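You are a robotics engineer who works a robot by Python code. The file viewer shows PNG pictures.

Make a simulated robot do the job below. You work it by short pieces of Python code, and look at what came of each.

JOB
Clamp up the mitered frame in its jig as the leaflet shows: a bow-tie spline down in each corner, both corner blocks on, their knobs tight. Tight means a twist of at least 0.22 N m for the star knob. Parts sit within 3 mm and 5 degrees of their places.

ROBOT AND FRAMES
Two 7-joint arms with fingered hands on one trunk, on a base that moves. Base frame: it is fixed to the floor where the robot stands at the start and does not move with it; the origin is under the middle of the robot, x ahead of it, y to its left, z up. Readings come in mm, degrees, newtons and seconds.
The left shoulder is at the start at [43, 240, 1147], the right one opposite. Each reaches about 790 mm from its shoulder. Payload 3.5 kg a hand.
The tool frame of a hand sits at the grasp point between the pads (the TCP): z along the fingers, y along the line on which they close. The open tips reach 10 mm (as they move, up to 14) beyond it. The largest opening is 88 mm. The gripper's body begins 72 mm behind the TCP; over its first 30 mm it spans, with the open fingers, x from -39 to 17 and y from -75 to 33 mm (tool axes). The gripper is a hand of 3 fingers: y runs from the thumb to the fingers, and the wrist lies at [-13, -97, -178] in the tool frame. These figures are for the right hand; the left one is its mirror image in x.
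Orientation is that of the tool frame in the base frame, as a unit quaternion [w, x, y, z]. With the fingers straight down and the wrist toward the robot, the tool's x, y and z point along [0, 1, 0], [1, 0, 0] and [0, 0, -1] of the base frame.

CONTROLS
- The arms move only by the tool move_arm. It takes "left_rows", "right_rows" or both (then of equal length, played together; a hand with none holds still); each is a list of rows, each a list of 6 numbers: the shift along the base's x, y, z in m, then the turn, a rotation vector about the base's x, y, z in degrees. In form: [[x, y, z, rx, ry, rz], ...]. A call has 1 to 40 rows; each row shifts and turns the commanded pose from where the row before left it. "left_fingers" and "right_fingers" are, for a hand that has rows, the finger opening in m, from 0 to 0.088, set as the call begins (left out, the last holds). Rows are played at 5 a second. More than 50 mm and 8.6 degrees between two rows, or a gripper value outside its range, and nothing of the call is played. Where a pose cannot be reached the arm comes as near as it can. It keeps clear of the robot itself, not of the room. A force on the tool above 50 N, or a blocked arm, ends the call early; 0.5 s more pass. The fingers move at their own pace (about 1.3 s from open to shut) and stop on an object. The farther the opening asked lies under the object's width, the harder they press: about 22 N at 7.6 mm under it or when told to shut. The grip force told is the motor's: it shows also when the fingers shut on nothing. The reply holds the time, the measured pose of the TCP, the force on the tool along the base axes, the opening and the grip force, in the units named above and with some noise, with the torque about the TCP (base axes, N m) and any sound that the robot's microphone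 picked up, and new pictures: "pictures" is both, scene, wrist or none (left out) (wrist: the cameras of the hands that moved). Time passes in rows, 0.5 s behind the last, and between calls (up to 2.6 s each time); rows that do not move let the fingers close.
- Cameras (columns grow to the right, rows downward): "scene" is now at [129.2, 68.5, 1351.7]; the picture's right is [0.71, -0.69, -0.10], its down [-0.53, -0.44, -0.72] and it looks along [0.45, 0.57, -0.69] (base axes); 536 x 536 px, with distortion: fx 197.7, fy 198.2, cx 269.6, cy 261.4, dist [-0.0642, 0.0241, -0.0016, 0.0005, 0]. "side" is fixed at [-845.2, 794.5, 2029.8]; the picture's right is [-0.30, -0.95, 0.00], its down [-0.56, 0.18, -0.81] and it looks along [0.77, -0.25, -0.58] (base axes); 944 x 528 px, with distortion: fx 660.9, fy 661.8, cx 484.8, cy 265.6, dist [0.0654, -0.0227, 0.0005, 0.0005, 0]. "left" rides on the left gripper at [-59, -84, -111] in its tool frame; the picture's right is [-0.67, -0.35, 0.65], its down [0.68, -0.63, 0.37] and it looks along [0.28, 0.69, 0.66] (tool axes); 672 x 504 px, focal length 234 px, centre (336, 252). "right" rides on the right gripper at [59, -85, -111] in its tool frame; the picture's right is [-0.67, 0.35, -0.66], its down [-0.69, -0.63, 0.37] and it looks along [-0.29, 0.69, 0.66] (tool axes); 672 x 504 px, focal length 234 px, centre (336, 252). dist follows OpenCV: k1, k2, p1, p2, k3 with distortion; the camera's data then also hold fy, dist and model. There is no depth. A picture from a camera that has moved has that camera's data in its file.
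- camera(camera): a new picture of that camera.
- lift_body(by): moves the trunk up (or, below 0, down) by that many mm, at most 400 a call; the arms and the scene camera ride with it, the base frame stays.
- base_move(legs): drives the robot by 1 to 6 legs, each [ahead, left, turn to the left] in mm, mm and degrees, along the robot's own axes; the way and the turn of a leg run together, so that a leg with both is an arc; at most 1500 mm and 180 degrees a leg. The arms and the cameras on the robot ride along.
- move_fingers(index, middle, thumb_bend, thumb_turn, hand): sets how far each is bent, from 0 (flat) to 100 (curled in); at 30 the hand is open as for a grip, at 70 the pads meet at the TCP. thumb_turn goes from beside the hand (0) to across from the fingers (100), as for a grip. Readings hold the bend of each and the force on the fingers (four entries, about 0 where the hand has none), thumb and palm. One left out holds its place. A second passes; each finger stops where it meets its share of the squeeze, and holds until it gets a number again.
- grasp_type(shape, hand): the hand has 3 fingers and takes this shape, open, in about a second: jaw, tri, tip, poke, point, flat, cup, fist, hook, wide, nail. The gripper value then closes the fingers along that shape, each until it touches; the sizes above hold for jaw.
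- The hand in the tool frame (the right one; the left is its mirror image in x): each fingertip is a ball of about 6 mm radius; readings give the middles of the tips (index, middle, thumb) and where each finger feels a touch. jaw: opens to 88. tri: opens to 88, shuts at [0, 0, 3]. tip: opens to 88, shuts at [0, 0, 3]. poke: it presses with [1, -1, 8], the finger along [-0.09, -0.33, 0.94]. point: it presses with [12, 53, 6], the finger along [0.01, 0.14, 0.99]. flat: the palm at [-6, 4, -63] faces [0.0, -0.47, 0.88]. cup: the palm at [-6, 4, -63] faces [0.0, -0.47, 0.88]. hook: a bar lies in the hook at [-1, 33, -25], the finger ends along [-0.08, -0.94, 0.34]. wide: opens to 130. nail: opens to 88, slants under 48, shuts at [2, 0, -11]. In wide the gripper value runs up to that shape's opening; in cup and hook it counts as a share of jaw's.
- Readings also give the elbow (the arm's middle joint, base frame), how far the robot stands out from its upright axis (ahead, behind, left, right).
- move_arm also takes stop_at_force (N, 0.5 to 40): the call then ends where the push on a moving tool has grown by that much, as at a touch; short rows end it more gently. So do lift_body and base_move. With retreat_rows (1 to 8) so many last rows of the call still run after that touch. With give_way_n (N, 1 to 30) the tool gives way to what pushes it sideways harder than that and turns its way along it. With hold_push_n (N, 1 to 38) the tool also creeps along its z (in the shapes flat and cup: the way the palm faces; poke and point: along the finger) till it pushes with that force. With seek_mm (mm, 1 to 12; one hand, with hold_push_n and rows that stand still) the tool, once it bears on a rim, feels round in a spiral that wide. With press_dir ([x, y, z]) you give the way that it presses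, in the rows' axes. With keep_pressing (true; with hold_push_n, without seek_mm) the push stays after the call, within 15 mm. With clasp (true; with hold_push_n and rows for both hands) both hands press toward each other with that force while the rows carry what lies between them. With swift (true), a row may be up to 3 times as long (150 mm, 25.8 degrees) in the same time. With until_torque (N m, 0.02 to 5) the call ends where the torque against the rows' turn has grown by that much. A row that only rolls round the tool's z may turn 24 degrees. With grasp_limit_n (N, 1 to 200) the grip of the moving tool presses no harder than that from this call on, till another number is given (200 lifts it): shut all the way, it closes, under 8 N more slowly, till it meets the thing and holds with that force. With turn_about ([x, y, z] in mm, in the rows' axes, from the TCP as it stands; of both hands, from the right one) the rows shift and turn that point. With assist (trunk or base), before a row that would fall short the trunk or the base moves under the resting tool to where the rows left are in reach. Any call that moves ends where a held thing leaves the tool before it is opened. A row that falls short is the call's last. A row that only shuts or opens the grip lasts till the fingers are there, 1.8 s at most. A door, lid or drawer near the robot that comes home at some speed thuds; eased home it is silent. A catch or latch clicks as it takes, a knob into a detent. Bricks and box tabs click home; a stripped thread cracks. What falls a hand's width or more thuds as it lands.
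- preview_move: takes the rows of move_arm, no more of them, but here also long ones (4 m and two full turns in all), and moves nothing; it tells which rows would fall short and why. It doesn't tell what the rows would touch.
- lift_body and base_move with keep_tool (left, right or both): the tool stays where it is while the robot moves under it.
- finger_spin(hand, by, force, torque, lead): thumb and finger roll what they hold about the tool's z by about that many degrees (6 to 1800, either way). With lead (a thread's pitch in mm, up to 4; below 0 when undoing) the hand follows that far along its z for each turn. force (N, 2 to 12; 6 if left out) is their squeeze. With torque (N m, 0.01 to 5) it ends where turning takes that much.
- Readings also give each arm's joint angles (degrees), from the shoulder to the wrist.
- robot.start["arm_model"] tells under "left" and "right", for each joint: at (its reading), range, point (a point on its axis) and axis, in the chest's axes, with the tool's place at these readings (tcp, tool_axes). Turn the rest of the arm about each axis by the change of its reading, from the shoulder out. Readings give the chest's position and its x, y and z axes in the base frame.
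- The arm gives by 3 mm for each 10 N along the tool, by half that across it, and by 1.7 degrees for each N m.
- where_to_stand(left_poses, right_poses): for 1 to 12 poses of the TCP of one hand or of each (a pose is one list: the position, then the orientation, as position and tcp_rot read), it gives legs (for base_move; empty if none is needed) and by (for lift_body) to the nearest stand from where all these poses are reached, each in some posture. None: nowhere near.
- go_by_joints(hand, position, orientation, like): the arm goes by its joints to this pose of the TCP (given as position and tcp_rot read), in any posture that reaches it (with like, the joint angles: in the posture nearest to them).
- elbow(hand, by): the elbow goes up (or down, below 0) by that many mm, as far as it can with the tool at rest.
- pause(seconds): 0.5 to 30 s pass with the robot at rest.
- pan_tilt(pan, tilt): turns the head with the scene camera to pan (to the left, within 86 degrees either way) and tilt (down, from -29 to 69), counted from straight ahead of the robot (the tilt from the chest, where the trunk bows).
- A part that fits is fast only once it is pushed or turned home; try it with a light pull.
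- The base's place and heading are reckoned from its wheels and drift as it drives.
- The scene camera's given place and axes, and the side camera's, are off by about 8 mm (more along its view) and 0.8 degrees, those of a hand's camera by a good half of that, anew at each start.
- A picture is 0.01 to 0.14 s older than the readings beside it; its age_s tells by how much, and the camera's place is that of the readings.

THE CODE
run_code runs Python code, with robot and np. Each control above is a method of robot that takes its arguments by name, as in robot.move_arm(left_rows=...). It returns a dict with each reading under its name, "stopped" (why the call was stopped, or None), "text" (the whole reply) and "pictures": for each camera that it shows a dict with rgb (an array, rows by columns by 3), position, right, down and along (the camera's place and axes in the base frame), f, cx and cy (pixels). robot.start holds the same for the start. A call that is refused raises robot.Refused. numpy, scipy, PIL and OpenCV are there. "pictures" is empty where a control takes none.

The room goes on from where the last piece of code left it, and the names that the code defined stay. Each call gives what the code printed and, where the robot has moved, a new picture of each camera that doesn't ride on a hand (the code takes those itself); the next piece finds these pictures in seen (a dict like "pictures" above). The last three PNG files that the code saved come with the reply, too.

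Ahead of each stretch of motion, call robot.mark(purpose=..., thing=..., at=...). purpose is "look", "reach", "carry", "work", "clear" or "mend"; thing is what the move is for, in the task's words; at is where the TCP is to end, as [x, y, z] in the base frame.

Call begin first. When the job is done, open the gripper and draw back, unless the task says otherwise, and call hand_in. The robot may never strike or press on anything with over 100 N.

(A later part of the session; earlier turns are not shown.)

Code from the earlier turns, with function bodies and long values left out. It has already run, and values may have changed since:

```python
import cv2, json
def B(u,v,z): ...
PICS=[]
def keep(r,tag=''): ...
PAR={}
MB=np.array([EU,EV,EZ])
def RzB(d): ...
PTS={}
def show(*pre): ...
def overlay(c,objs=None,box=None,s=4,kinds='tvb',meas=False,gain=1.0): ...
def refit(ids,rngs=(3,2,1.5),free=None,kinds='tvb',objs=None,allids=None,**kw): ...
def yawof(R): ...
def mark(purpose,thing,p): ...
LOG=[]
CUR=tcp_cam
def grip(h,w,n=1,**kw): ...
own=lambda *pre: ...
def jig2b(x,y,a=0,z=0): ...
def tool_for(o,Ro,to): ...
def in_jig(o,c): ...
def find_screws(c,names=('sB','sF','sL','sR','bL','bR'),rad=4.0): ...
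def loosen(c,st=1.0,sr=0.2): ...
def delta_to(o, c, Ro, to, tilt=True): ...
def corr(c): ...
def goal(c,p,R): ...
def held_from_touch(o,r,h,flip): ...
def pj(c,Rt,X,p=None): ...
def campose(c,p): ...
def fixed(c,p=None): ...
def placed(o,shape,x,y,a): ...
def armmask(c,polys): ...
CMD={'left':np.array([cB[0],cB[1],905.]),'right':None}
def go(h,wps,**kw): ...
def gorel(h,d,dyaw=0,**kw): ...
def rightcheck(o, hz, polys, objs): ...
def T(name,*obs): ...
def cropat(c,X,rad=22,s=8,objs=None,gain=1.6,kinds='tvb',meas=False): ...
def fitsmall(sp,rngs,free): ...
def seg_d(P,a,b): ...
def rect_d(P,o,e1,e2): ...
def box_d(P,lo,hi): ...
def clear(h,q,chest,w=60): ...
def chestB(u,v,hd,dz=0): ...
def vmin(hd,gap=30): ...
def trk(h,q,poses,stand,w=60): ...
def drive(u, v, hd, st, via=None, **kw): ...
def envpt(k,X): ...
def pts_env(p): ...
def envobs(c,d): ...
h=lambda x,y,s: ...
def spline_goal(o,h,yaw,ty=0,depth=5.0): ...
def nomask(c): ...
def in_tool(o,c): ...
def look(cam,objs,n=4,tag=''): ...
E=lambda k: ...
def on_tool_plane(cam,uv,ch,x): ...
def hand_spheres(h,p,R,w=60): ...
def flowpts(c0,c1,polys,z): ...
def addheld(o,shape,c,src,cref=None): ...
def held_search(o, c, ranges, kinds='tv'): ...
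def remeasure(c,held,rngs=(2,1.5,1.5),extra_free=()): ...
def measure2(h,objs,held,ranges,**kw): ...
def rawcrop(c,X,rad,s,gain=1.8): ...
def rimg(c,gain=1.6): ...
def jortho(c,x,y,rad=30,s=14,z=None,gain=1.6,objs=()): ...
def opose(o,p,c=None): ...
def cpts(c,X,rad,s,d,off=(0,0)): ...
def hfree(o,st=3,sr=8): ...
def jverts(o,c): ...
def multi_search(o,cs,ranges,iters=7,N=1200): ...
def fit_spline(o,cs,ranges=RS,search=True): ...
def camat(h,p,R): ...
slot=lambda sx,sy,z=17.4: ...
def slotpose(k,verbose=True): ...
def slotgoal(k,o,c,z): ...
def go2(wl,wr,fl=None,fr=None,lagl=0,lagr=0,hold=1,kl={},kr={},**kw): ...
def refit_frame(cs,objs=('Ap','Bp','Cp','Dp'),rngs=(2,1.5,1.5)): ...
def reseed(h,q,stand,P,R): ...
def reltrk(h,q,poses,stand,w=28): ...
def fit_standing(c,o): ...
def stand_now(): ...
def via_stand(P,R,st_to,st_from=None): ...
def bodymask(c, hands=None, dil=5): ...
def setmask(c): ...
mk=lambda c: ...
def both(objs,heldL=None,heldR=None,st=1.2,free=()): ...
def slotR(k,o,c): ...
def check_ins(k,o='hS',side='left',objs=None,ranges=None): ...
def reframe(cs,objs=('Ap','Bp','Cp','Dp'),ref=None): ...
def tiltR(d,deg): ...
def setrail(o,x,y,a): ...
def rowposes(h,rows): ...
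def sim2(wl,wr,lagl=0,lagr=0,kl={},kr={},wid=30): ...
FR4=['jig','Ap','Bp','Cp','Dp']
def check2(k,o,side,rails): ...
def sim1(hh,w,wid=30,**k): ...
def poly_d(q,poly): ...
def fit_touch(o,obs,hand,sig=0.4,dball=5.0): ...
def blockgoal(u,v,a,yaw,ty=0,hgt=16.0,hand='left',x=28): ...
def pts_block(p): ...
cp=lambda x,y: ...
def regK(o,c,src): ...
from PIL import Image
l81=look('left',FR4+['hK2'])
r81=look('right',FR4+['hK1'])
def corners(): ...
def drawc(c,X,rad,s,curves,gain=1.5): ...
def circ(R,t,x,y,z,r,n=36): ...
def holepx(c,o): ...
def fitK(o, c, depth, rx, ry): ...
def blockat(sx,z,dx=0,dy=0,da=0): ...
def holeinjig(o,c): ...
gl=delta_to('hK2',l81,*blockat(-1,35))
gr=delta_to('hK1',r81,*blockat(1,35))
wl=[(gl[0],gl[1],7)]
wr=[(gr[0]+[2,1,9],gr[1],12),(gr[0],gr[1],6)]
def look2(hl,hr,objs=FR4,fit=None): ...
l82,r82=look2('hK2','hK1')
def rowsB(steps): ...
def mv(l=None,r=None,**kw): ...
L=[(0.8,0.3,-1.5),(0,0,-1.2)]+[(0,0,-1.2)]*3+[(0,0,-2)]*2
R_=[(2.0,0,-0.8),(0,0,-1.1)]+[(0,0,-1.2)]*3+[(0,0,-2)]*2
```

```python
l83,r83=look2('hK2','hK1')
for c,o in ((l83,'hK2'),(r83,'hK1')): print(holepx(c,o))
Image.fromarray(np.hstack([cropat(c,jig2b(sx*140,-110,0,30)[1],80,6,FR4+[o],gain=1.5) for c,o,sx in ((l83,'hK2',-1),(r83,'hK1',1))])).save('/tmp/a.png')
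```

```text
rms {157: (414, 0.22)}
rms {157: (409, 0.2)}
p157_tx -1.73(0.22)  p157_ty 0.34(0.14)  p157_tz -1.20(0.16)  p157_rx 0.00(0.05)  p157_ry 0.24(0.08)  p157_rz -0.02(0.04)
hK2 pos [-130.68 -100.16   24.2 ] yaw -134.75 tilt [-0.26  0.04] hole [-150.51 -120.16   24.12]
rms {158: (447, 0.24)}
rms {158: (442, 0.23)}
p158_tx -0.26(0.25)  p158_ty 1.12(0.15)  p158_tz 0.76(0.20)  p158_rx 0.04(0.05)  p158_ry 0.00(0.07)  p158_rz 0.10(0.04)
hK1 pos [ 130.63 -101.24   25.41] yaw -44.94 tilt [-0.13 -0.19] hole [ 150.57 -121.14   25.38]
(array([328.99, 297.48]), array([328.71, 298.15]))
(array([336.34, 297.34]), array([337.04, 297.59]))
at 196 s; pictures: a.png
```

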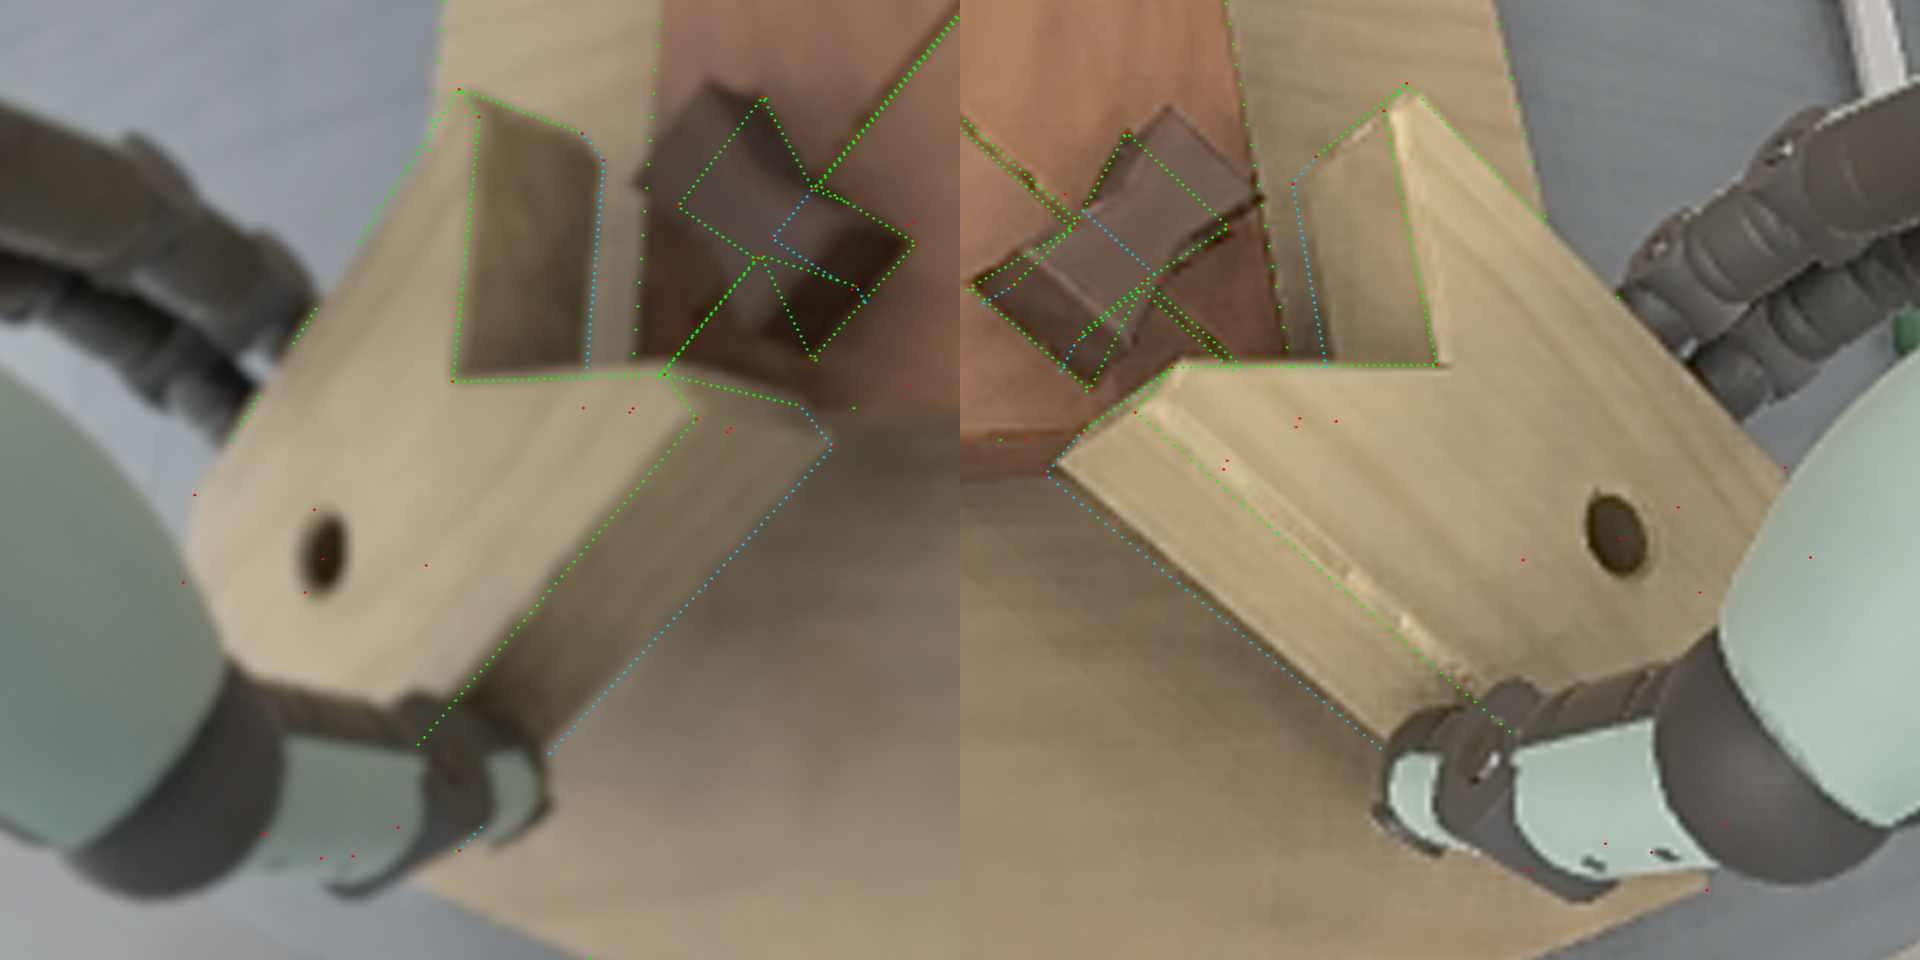

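```python
L=[(-0.3,-0.5,-2.6,0,0,0),(0,0,-2.0),(0,0,-1.3),(0,0,-1.2),(0,0,-1.2),(0,0,-1.2),(0,0,-1.5),(0,0,-2.0),(0,0,-3),(0,0,-3),(0,0,-2.5),(0,0,-1.3),(0,0,-1),(0,0,-0.8)]
R_=[(0.9,0.6,-2.6,0,0,-1.0),(0,0,-2.0),(0,0,-1.6),(0,0,-1.2),(0,0,-1.2),(0,0,-1.2),(0,0,-1.5),(0,0,-2.2),(0,0,-3.3),(0,0,-3.3),(0,0,-2.7),(0,0,-1.3),(0,0,-1),(0,0,-0.8)]
print(sum(x[2] for x in L),sum(x[2] for x in R_))
mark('carry','corner blocks',CUR('left')[1]+[-0.3,-0.5,-24.6])
q=mv(L,R_,stop_at_force=4)
```

```text
-24.6 -25.9
left p [ 39.1  41.3 893.9] yaw 45.5 F [-0.7 -0.4  1.3] T [0.01 0.04 0.02] w 41.9 g 22.0
right p [338.6  38.8 891. ] yaw -46.4 F [-0.3  2.3  1. ] T [ 0.04 -0.02  0.03] w 40.7 g 21.8
t 199.1 stopped stopped in row 14 (right hand): the force on the tool changed by as much as was asked; the commanded pose now lies on the row's line, as far along as the tool got []
at 199 s; pictures: scene, side
```

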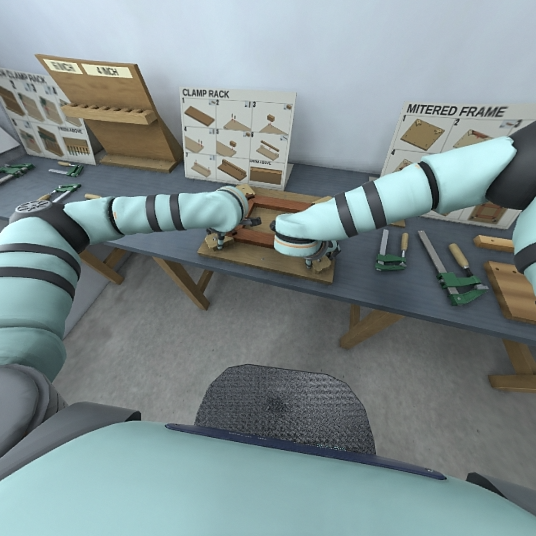

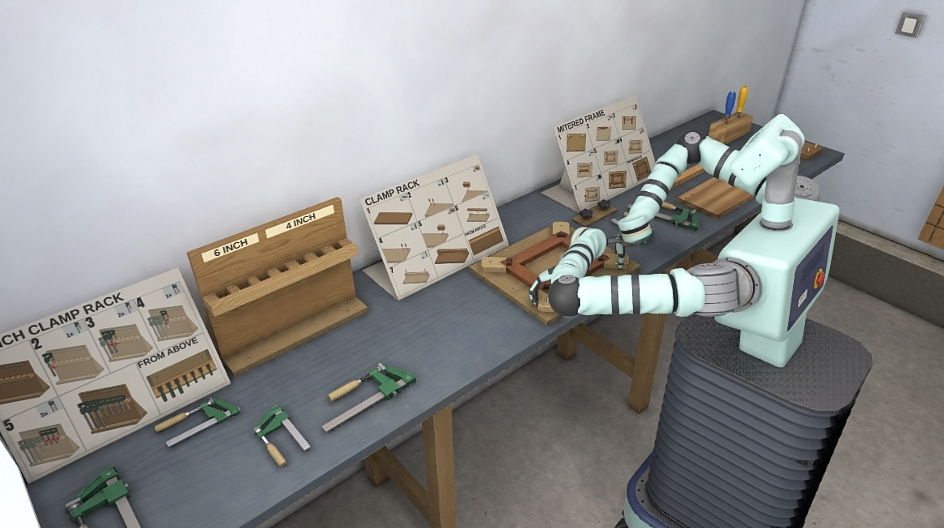

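```python
l84,r84=look2('hK2','hK1')
for c,o in ((l84,'hK2'),(r84,'hK1')): print(holepx(c,o))
Image.fromarray(np.vstack([np.hstack([cropat(c,jig2b(sx*140,-110,0,20)[1],80,6,ob and FR4+[o],gain=1.5) for c,o,sx in ((l84,'hK2',-1),(r84,'hK1',1))]) for ob in (1,0)])).save('/tmp/a.png')
Image.fromarray(overlay(r84,[],box=(0,0,672,504),s=2,gain=1.3)).save('/tmp/b.png')
```

```text
rms {159: (429, 0.27)}
rms {159: (426, 0.26)}
p159_tx -0.34(0.18)  p159_ty -1.15(0.10)  p159_tz -0.71(0.12)  p159_rx -0.00(0.04)  p159_ry 0.21(0.07)  p159_rz -0.00(0.04)
hK2 pos [-131.08 -100.85    0.61] yaw -134.79 tilt [-0.17 -0.15] hole [-150.92 -120.83    0.5 ]
rms {160: (469, 0.28)}
rms {160: (467, 0.28)}
p160_tx 0.07(0.21)  p160_ty 0.43(0.10)  p160_tz -0.04(0.16)  p160_rx 0.14(0.04)  p160_ry -0.04(0.07)  p160_rz 0.12(0.04)
hK1 pos [ 131.62 -100.55    0.74] yaw -45.93 tilt [-0.12 -0.28] hole [ 151.21 -120.79    0.68]
(array([329.49, 296.32]), array([328.71, 298.15]))
(array([337.51, 299.55]), array([337.03, 297.6 ]))
at 199 s; pictures: a.png, b.png
```

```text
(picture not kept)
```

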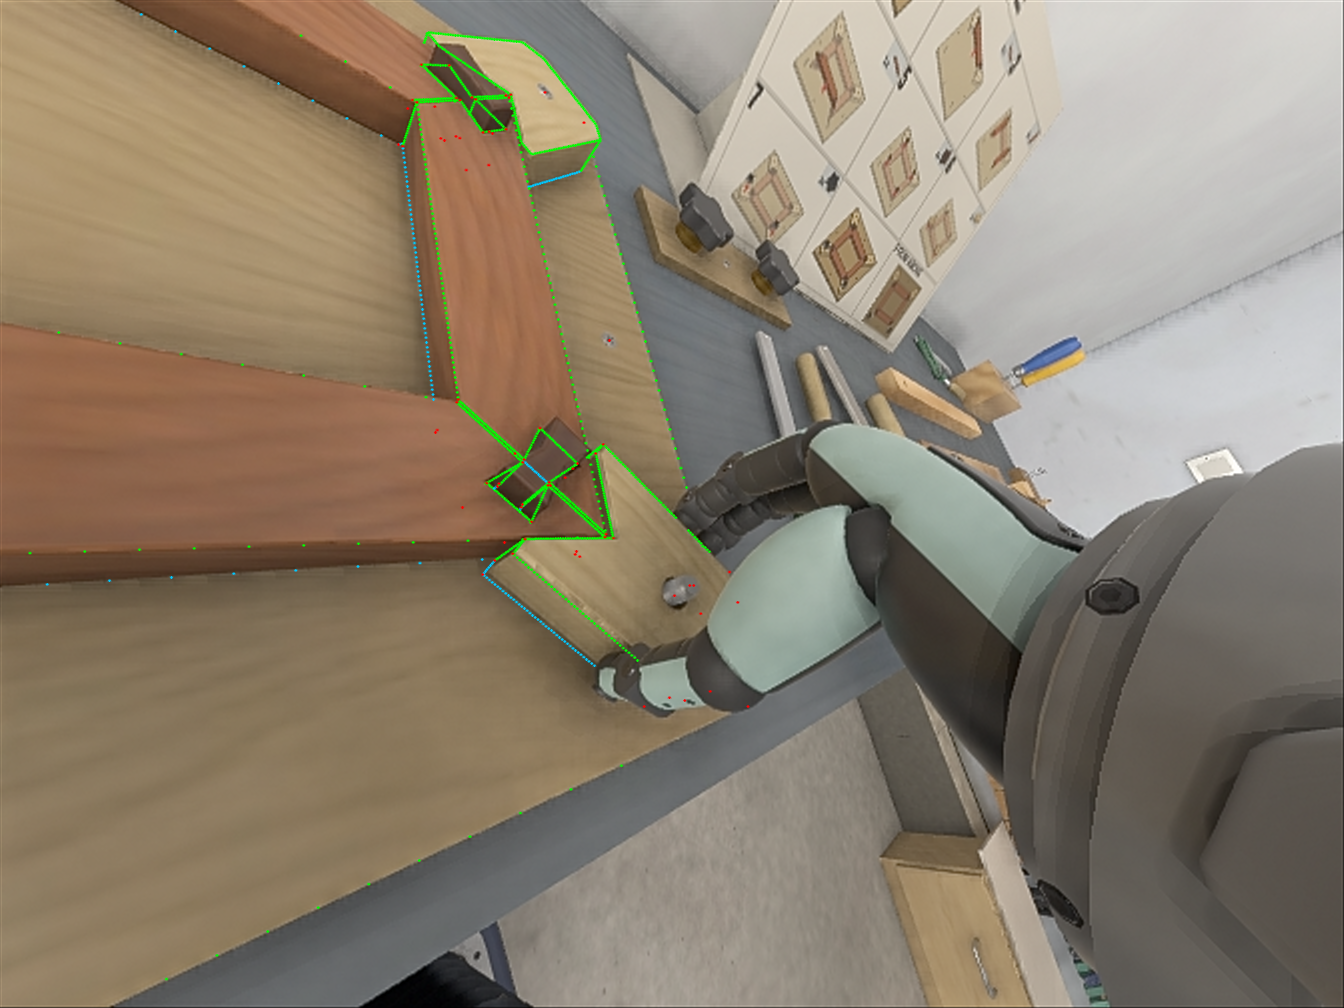

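```python
XN=np.array([515,292,885.])
cand=[]
for c in PICS:
    if c['cam'] in('left','right','scene'):
        try:
            Rt=campose(c,PAR)
        except Exception as e: continue
        d=(XN-Rt[1]); 
        if d@Rt[0][:,2]<50: continue
        w=pj(c,Rt,XN); H,W=c['rgb'].shape[:2]
        if 20<w[0]<W-20 and 20<w[1]<H-20: cand.append((round(np.linalg.norm(d)),c['id'],c['cam'],c['stand']))
cand.sort(); print(cand[:30])
ims=[]
for d,i,_,_ in cand[:12]:
    rad=int(234*95/d); im=rawcrop(PICS[i],XN,rad,500/(2*rad),1.5); im=cv2.resize(im,(500,500)); cv2.putText(im,str(i),(5,25),0,0.8,(255,0,0),2); ims.append(im)
Image.fromarray(np.vstack([np.hstack(ims[k:k+4]) for k in (0,4,8)])).save('/tmp/a.png')
Image.fromarray(np.hstack([rawcrop(r81,XN,55,8,1.6),rawcrop(r84,XN,55,8,1.6)])).save('/tmp/b.png')
```

```text
[(334, 105, 'right', 6), (334, 107, 'right', 6), (334, 109, 'right', 6), (334, 111, 'right', 6), (334, 113, 'right', 6), (334, 115, 'right', 6), (334, 119, 'right', 6), (335, 117, 'right', 6), (370, 136, 'right', 6), (370, 138, 'right', 6), (370, 140, 'right', 6), (373, 132, 'right', 6), (389, 38, 'left', 1), (391, 36, 'left', 1), (398, 34, 'left', 1), (406, 118, 'left', 6), (407, 69, 'right', 4), (407, 116, 'left', 6), (409, 110, 'left', 6), (409, 114, 'left', 6), (410, 108, 'left', 6), (410, 160, 'right', 9), (412, 112, 'left', 6), (412, 154, 'right', 9), (414, 106, 'left', 6), (418, 104, 'left', 6), (420, 158, 'right', 9), (423, 156, 'right', 9), (427, 65, 'left', 3), (455, 28, 'right', 1)]
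at 199 s; pictures: a.png, b.png
```

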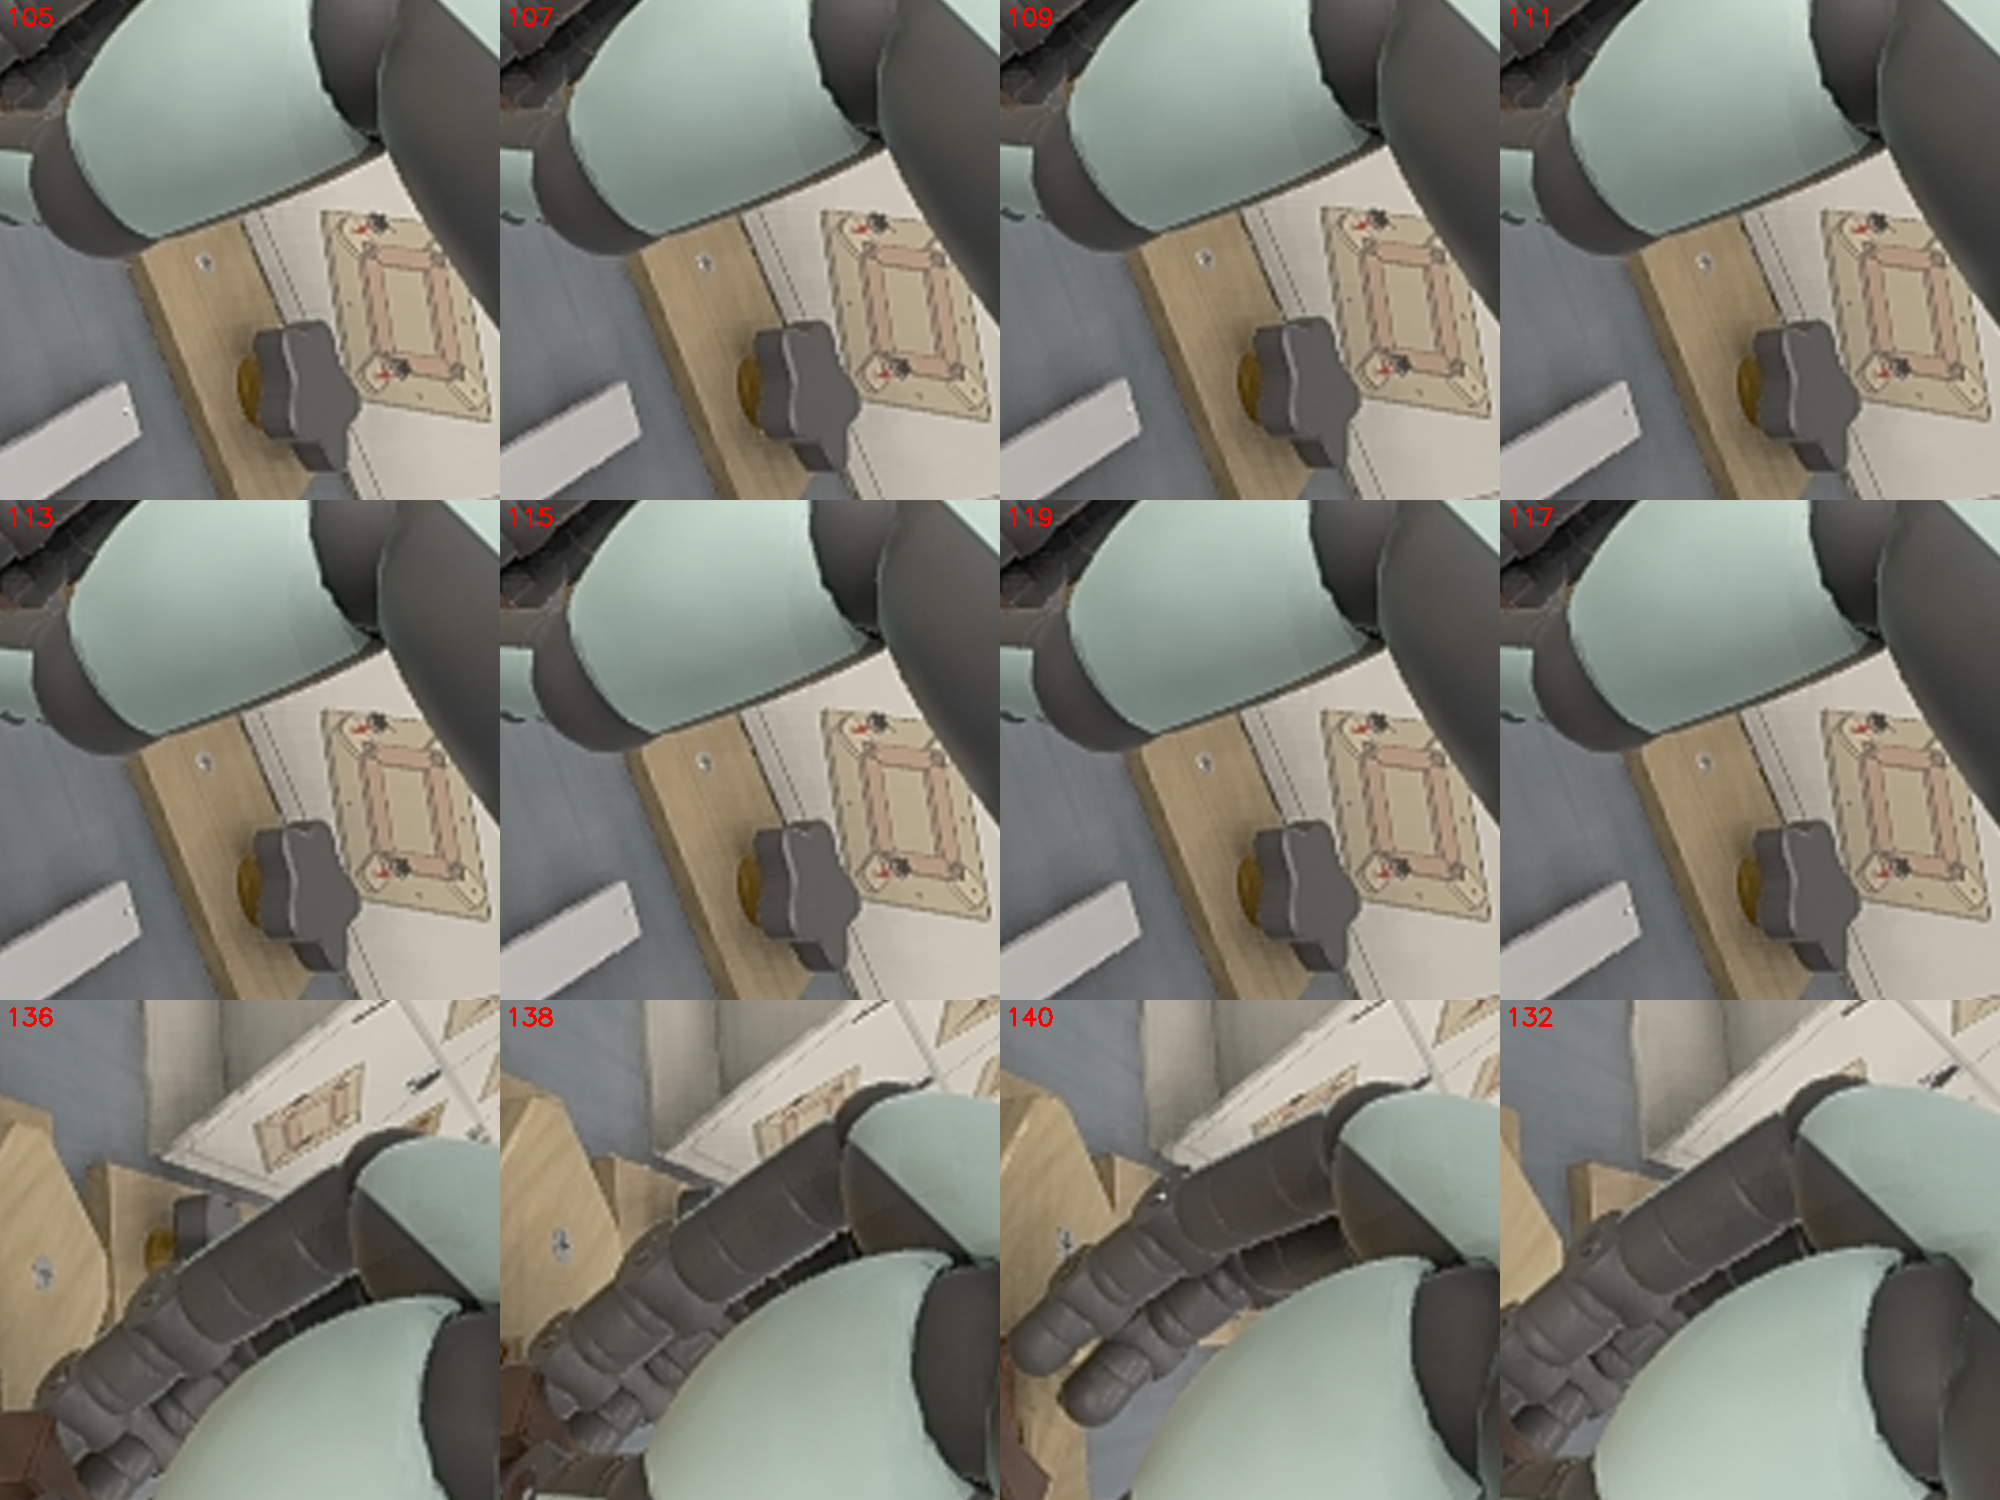

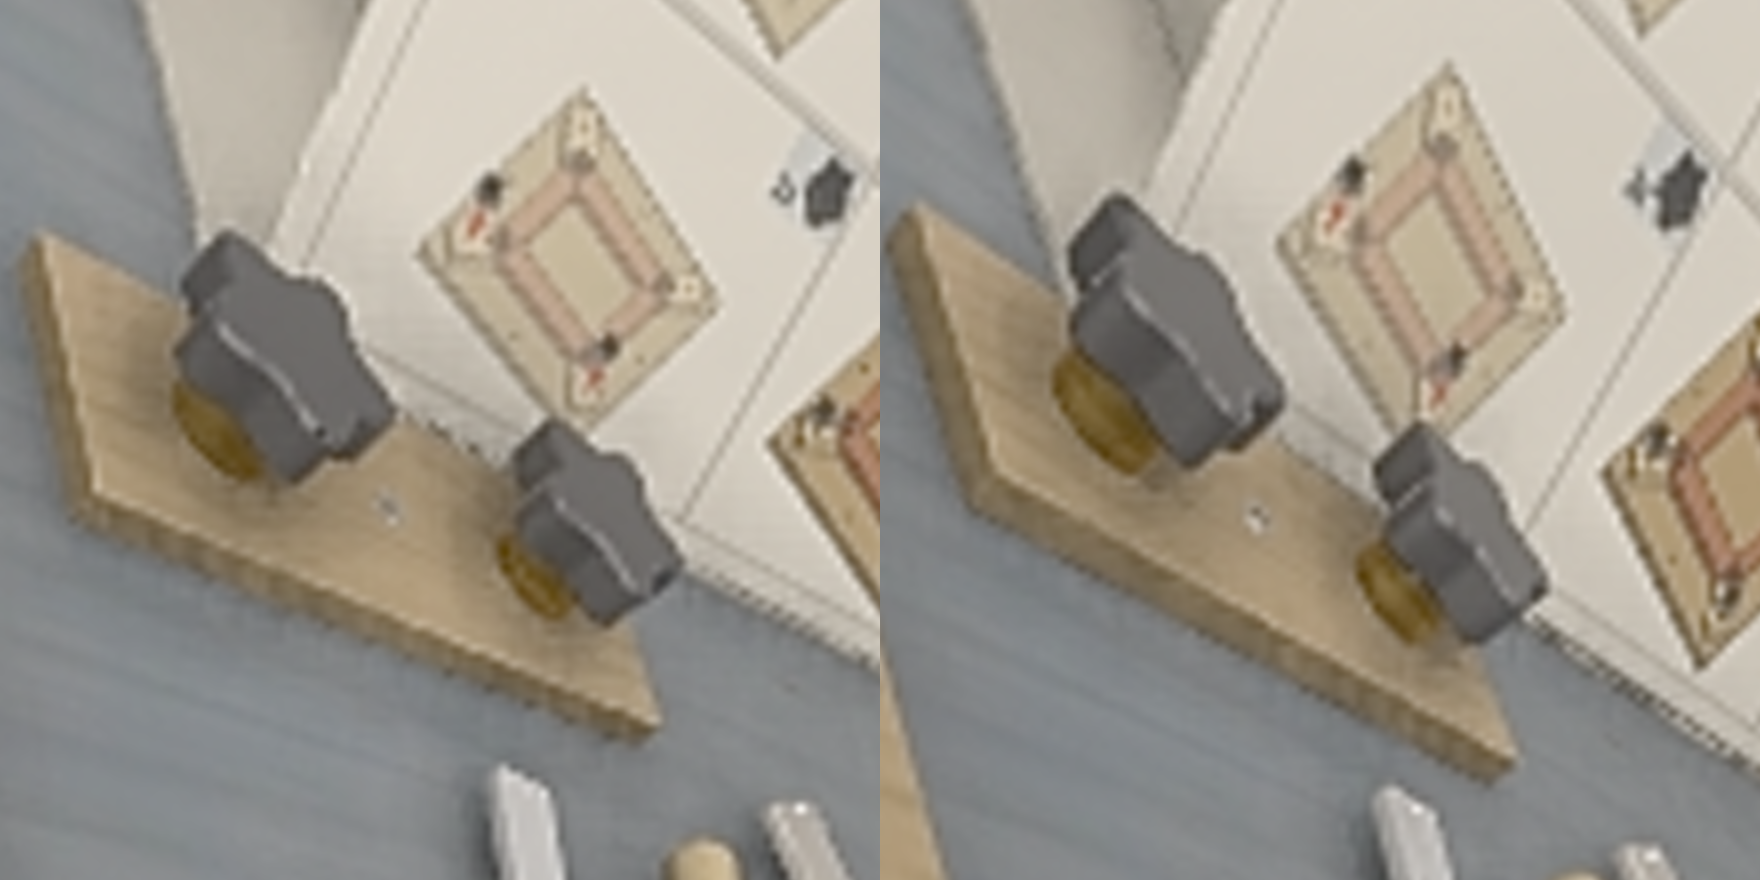

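```python
ims=[]
sel=[x for x in cand if x[1] in (38,36,34,118,69,104,65,28,158,156)]+cand[30:36]
print(sel)
for d,i,_,_ in sel[:16]:
    rad=int(234*105/d); im=rawcrop(PICS[i],XN,rad,500/(2*rad),1.5); im=cv2.resize(im,(500,500)); cv2.putText(im,str(i),(5,25),0,0.8,(255,0,0),2); ims.append(im)
while len(ims)%4: ims.append(ims[0]*0)
Image.fromarray(np.vstack([np.hstack(ims[k:k+4]) for k in range(0,len(ims),4)])).save('/tmp/a.png')
```

```text
[(389, 38, 'left', 1), (391, 36, 'left', 1), (398, 34, 'left', 1), (406, 118, 'left', 6), (407, 69, 'right', 4), (418, 104, 'left', 6), (420, 158, 'right', 9), (423, 156, 'right', 9), (427, 65, 'left', 3), (455, 28, 'right', 1), (455, 35, 'right', 1), (455, 41, 'right', 1), (456, 10, 'right', 1), (456, 30, 'right', 1), (456, 37, 'right', 1), (456, 39, 'right', 1)]
at 199 s; pictures: a.png
```

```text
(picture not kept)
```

```python
KN=dict(r0=21.,r1=3.,r2=0.,h1=13.,h2=28.,rh=13.)   # hub bottom at 0
def star2d(K,n=80):
    th=np.linspace(0,2*np.pi,n,endpoint=False); r=K['r0']+K['r1']*np.cos(5*th)+K['r2']*np.cos(10*th); return np.c_[r*np.cos(th),r*np.sin(th)]
def prism_mask(c,Rt,R,t,poly,z0,z1,box,ss,off):
    A=(pj(c,Rt,np.c_[poly,np.full(len(poly),z0)]@R.T+t)+off-[box[0],box[1]]+0.5)*ss-0.5; Bq=(pj(c,Rt,np.c_[poly,np.full(len(poly),z1)]@R.T+t)+off-[box[0],box[1]]+0.5)*ss-0.5
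    m=np.zeros(((box[3]-box[1])*ss,(box[2]-box[0])*ss),np.uint8); A=np.round(A*16).astype(np.int32); Bq=np.round(Bq*16).astype(np.int32)
    cv2.fillPoly(m,[A],1,shift=4); cv2.fillPoly(m,[Bq],1,shift=4)
    for k in range(len(poly)):
        j=(k+1)%len(poly); cv2.fillConvexPoly(m,np.array([A[k],A[j],Bq[j],Bq[k]]),1,shift=4)
    return m
def knob_render(c,Rt,R,t,K,box,off=(0,0),ss=10,bl=0.6):
    s=prism_mask(c,Rt,R,t,star2d(K),K['h1'],K['h2'],box,ss,np.array(off)); th=np.linspace(0,2*np.pi,32,endpoint=False)
    hb=prism_mask(c,Rt,R,t,np.c_[np.cos(th),np.sin(th)]*K['rh'],0,K['h1'],box,ss,np.array(off))&(1-s)
    W,H=box[2]-box[0],box[3]-box[1]
    return [cv2.GaussianBlur(cv2.resize(x.astype(np.float32),(W,H),interpolation=cv2.INTER_AREA),(0,0),bl) for x in (s,hb)]
def knob_classes(c,box):
    P=np.asarray(c['rgb'],np.float32)[box[1]:box[3],box[0]:box[2]]; m=P.mean(2); sat=(P[...,0]-P[...,2])/(m+5)
    gray=np.clip((0.36-sat)/0.3,0,1)*np.clip((150-m)/80,0,1); brass=np.clip((sat-0.62)/0.5,0,1)
    return gray,brass
def kbox(c,X,rmm=42):
    Rt=campose(c,PAR); P=np.array(X)+np.array([[a*rmm*.75,b*rmm*.75,z] for a in(-1,1) for b in(-1,1) for z in(-18,18)]); w=pj(c,Rt,P); H,W=c['rgb'].shape[:2]
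    return (max(0,int(w[:,0].min())),max(0,int(w[:,1].min())),min(W,int(w[:,0].max())+1),min(H,int(w[:,1].max())+1))
def knob_curves(R,t,K):
    p=star2d(K); th=np.linspace(0,2*np.pi,32,endpoint=False); hp=np.c_[np.cos(th),np.sin(th)]*K['rh']
    f=lambda q,z:np.c_[q,np.full(len(q),z)]@R.T+t
    return [(f(p,K['h2']),(0,255,0)),(f(p,K['h1']),(0,180,255)),(f(hp,0),(255,0,0))]
NP={'N1':[472.,292.,0.],'N2':[558.,292.,0.]}; zh=872.
views=[(160,'N1'),(160,'N2'),(154,'N1'),(154,'N2'),(69,'N1'),(69,'N2'),(28,'N1'),(105,'N2')]
ims=[];cl=[]
for i,o in views:
    c=PICS[i]; t=np.array([NP[o][0],NP[o][1],zh]); ims.append(drawc(c,t+[0,0,15],25,9,knob_curves(RzB(NP[o][2]),t,KN)))
    b=kbox(c,t+[0,0,15]); g,br=knob_classes(c,b); cl.append(cv2.resize((np.dstack([br,g,g])*255).astype(np.uint8),(450,450),interpolation=cv2.INTER_NEAREST))
Image.fromarray(np.vstack([np.hstack(ims[:4]),np.hstack(cl[:4]),np.hstack(ims[4:]),np.hstack(cl[4:])])).save('/tmp/a.png')
```

```text
at 199 s; pictures: a.png
```

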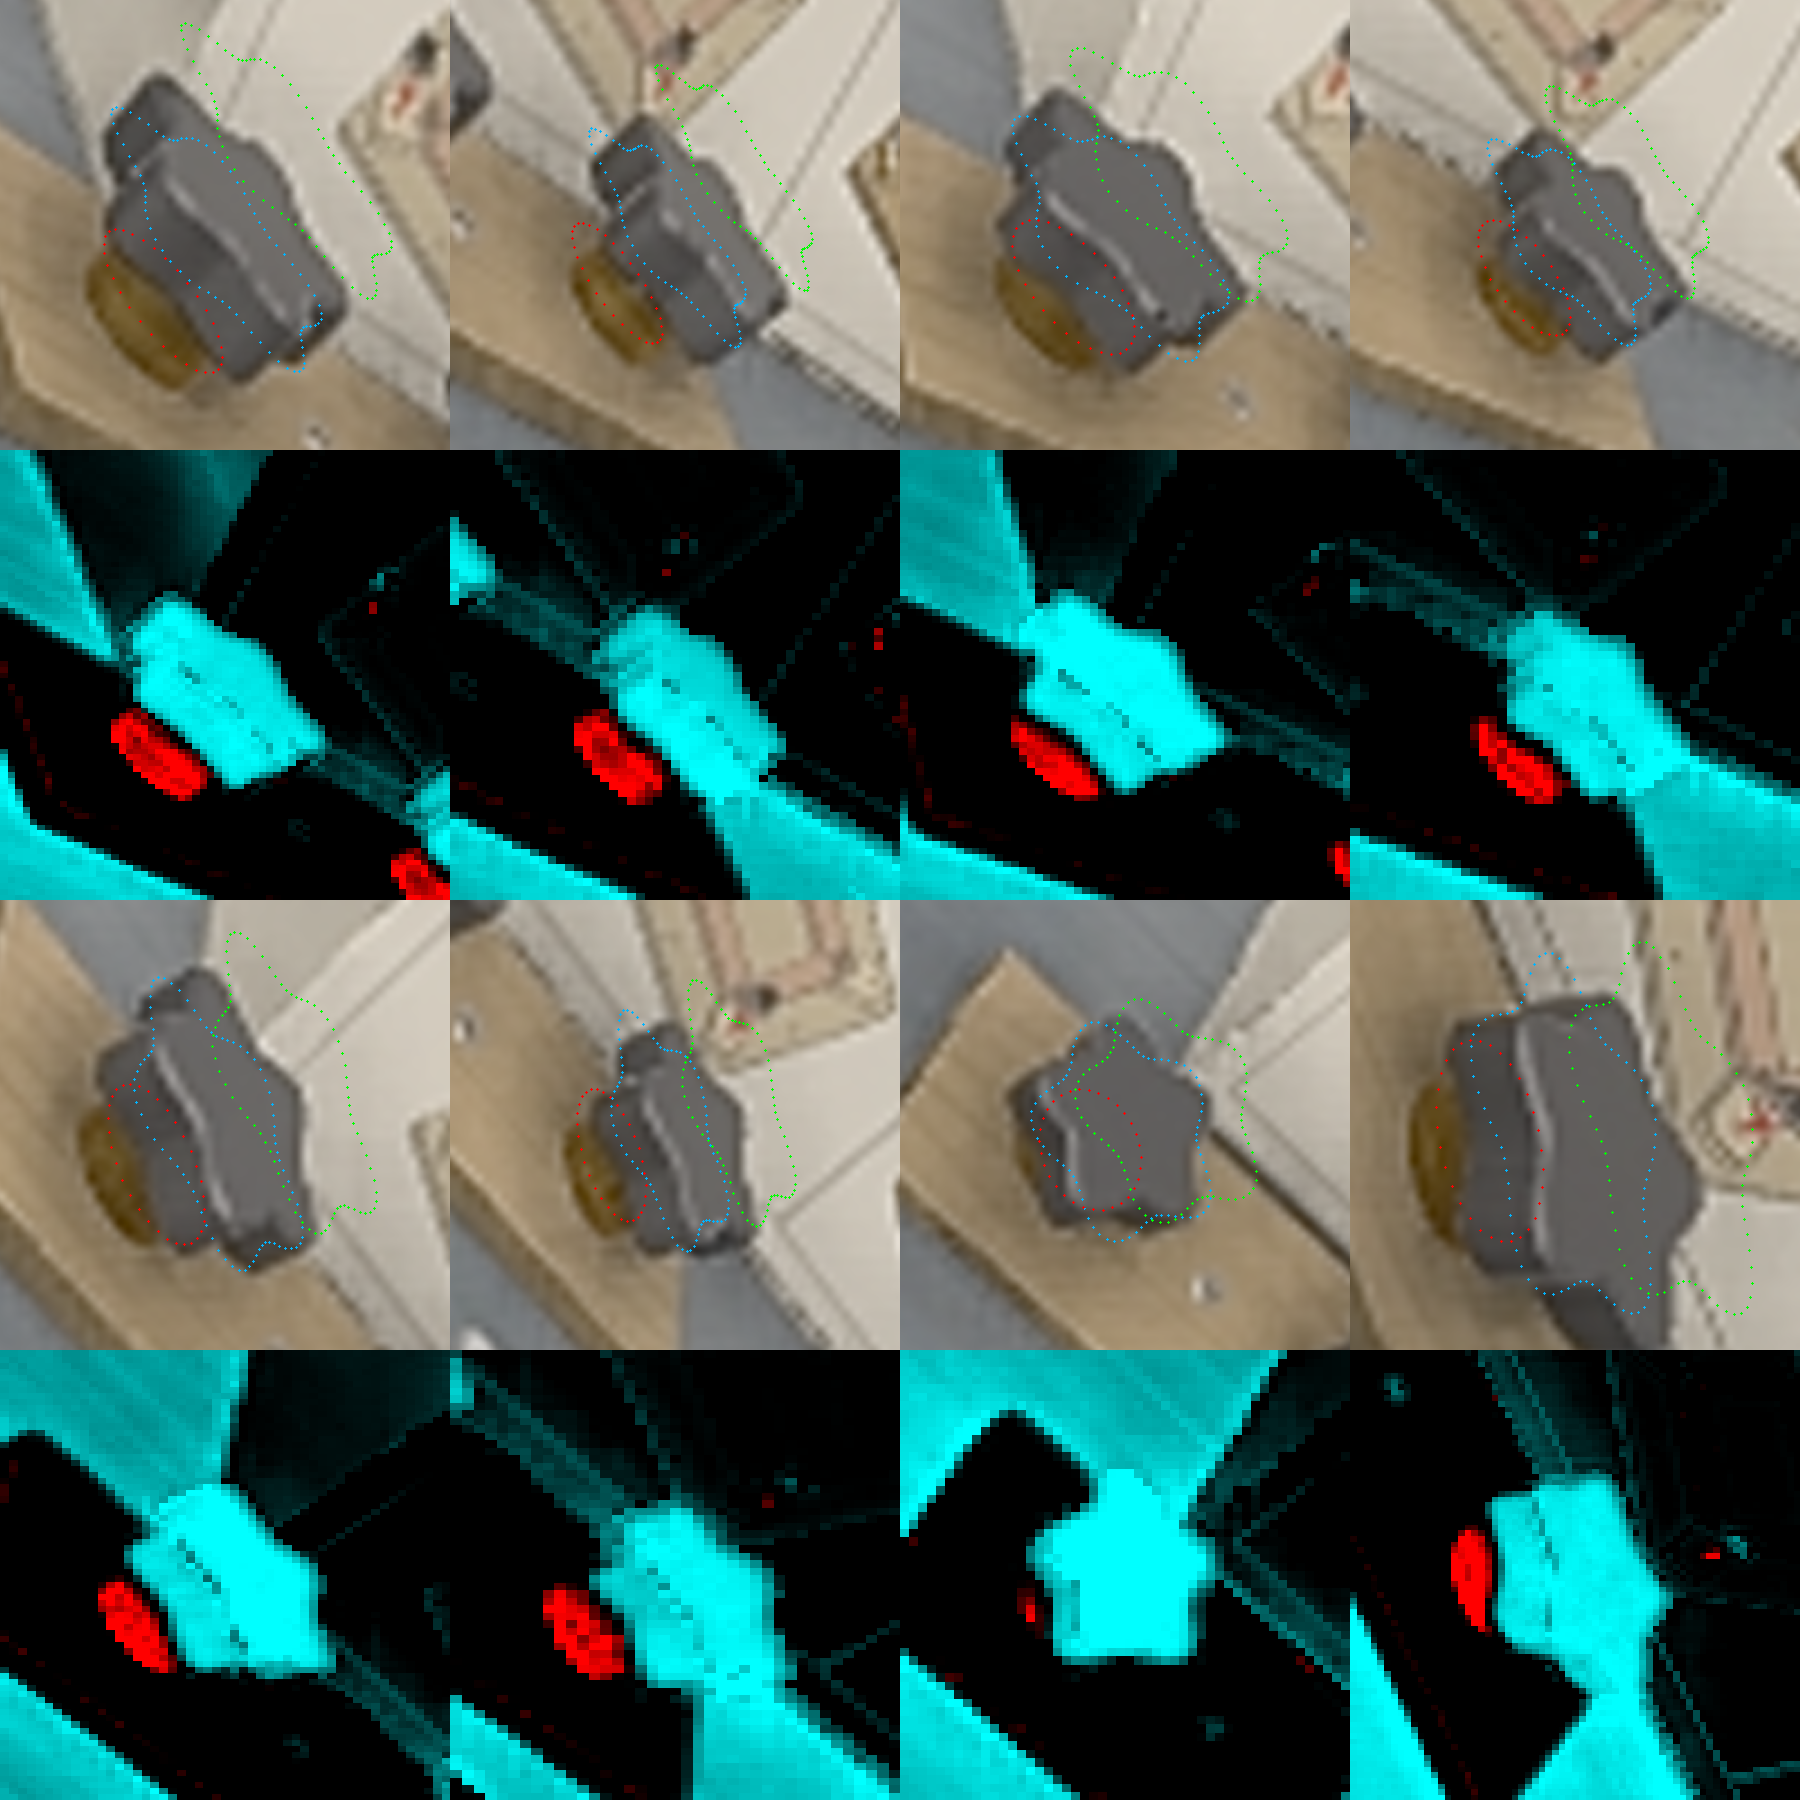

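```python
def knob_classes(c,box):
    P=np.asarray(c['rgb'],np.float32)[box[1]:box[3],box[0]:box[2]]; m=P.mean(2); sat=(P[...,0]-P[...,2])/(m+5)
    gray=np.clip((0.42-sat)/0.36,0,1)*np.clip((160-m)/90,0,1); brass=np.clip((sat-0.55)/0.5,0,1); w=1-np.clip((-0.03-sat)/0.05,0,1)
    w=cv2.erode(w.astype(np.float32),np.ones((3,3),np.uint8))
    return gray,brass,w
views=[(160,'N1'),(160,'N2'),(154,'N1'),(154,'N2'),(69,'N1'),(69,'N2'),(28,'N1'),(105,'N2')]
data=[]
for i,o in views:
    c=PICS[i]; b=kbox(c,[NP[o][0],NP[o][1],882],48); g,br,w=knob_classes(c,b); Rt=campose(c,PAR)
    if i==105:
        yy=np.arange(b[1],b[3])[:,None]; w=w*(yy<pj(c,Rt,np.array([NP[o][0],NP[o][1],887.]))[1]+12)
    data.append((c,Rt,o,b,g,br,w,i))
pid=sorted(set(i for i,_ in views))
names=['u1','v1','a1','u2','v2','a2','z0','r0','r1','h1','h2','rh']
def unp(x):
    d=dict(zip(names,x)); K=dict(r0=d['r0'],r1=d['r1'],r2=0,h1=d['h1'],h2=d['h2'],rh=d['rh']); off={i:x[len(names)+2*k:len(names)+2*k+2] for k,i in enumerate(pid)}; return d,K,off
def kres(x,bl=0.7):
    d,K,off=unp(x); out=[]
    for c,Rt,o,b,g,br,w,i in data:
        k=o[1]; s,hb=knob_render(c,Rt,RzB(d['a'+k]*2),np.array([d['u'+k],d['v'+k],d['z0']]),K,b,off[i],ss=8,bl=bl)
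        G=cv2.GaussianBlur(g,(0,0),bl) if bl>1 else g; Bq=cv2.GaussianBlur(br,(0,0),bl) if bl>1 else br
        out+=[((s-G)*w).ravel(),((hb-Bq)*w).ravel()]
    return np.concatenate(out+[x[len(names):]/0.4])
def gn(f,x,steps,it=8,lam=1e-3):
    x=np.array(x,float); r=f(x)
    for _ in range(it):
        J=np.array([(f(x+e)-f(x-e))/(2*e.sum()) for e in np.diag(steps)]).T; A=J.T@J; dx=-np.linalg.solve(A+lam*np.diag(np.diag(A))+1e-6*np.eye(len(x)),J.T@r); s=1
        while s>0.1:
            r2=f(x+s*dx)
            if r2@r2<r@r: x=x+s*dx; r=r2; break
            s/=2
        else: break
    return x,r@r
x=np.r_[472,290,0,560,290,0,869,20.5,2.5,11,23,12,np.zeros(2*len(pid))]
for k in (2,5):
    best=[]
    for a in range(0,72,8):
        x[k]=a/2; r_=kres(x,1.5); best.append((r_@r_,a))
    x[k]=min(best)[1]/2; print(sorted(best)[:3])
st=np.r_[np.full(len(names),0.4),np.full(2*len(pid),0.25)]
x,e=gn(lambda x:kres(x,1.5),x,st,5); x,e=gn(kres,x,st,6); d,K,off=unp(x); print(e,{k:round(v,2) for k,v in d.items()},off)
ims=[]
for c,Rt,o,b,g,br,w,i in data:
    k=o[1]; t=np.array([d['u'+k],d['v'+k],d['z0']]); ims.append(drawc(c,t+[0,0,13],25,9,knob_curves(RzB(2*d['a'+k]),t,K)))
Image.fromarray(np.vstack([np.hstack(ims[:4]),np.hstack(ims[4:])])).save('/tmp/a.png')
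```

```text
[(np.float64(1789.9569006640168), 64), (np.float64(1793.1175787769057), 56), (np.float64(1808.7317531261308), 0)]
[(np.float64(1778.1192935753083), 56), (np.float64(1778.1597030580624), 48), (np.float64(1782.0105695317595), 64)]
2054.385347777838 {'u1': np.float64(469.0), 'v1': np.float64(290.63), 'a1': np.float64(28.37), 'u2': np.float64(560.48), 'v2': np.float64(288.92), 'a2': np.float64(26.54), 'z0': np.float64(866.57), 'r0': np.float64(19.46), 'r1': np.float64(3.14), 'h1': np.float64(14.09), 'h2': np.float64(24.75), 'rh': np.float64(10.56)} {28: array([ 0.28, -0.43]), 69: array([-0.05,  0.01]), 105: array([-0.21, -0.1 ]), 154: array([0.09, 0.09]), 160: array([0.24, 0.07])}
at 199 s; pictures: a.png
```

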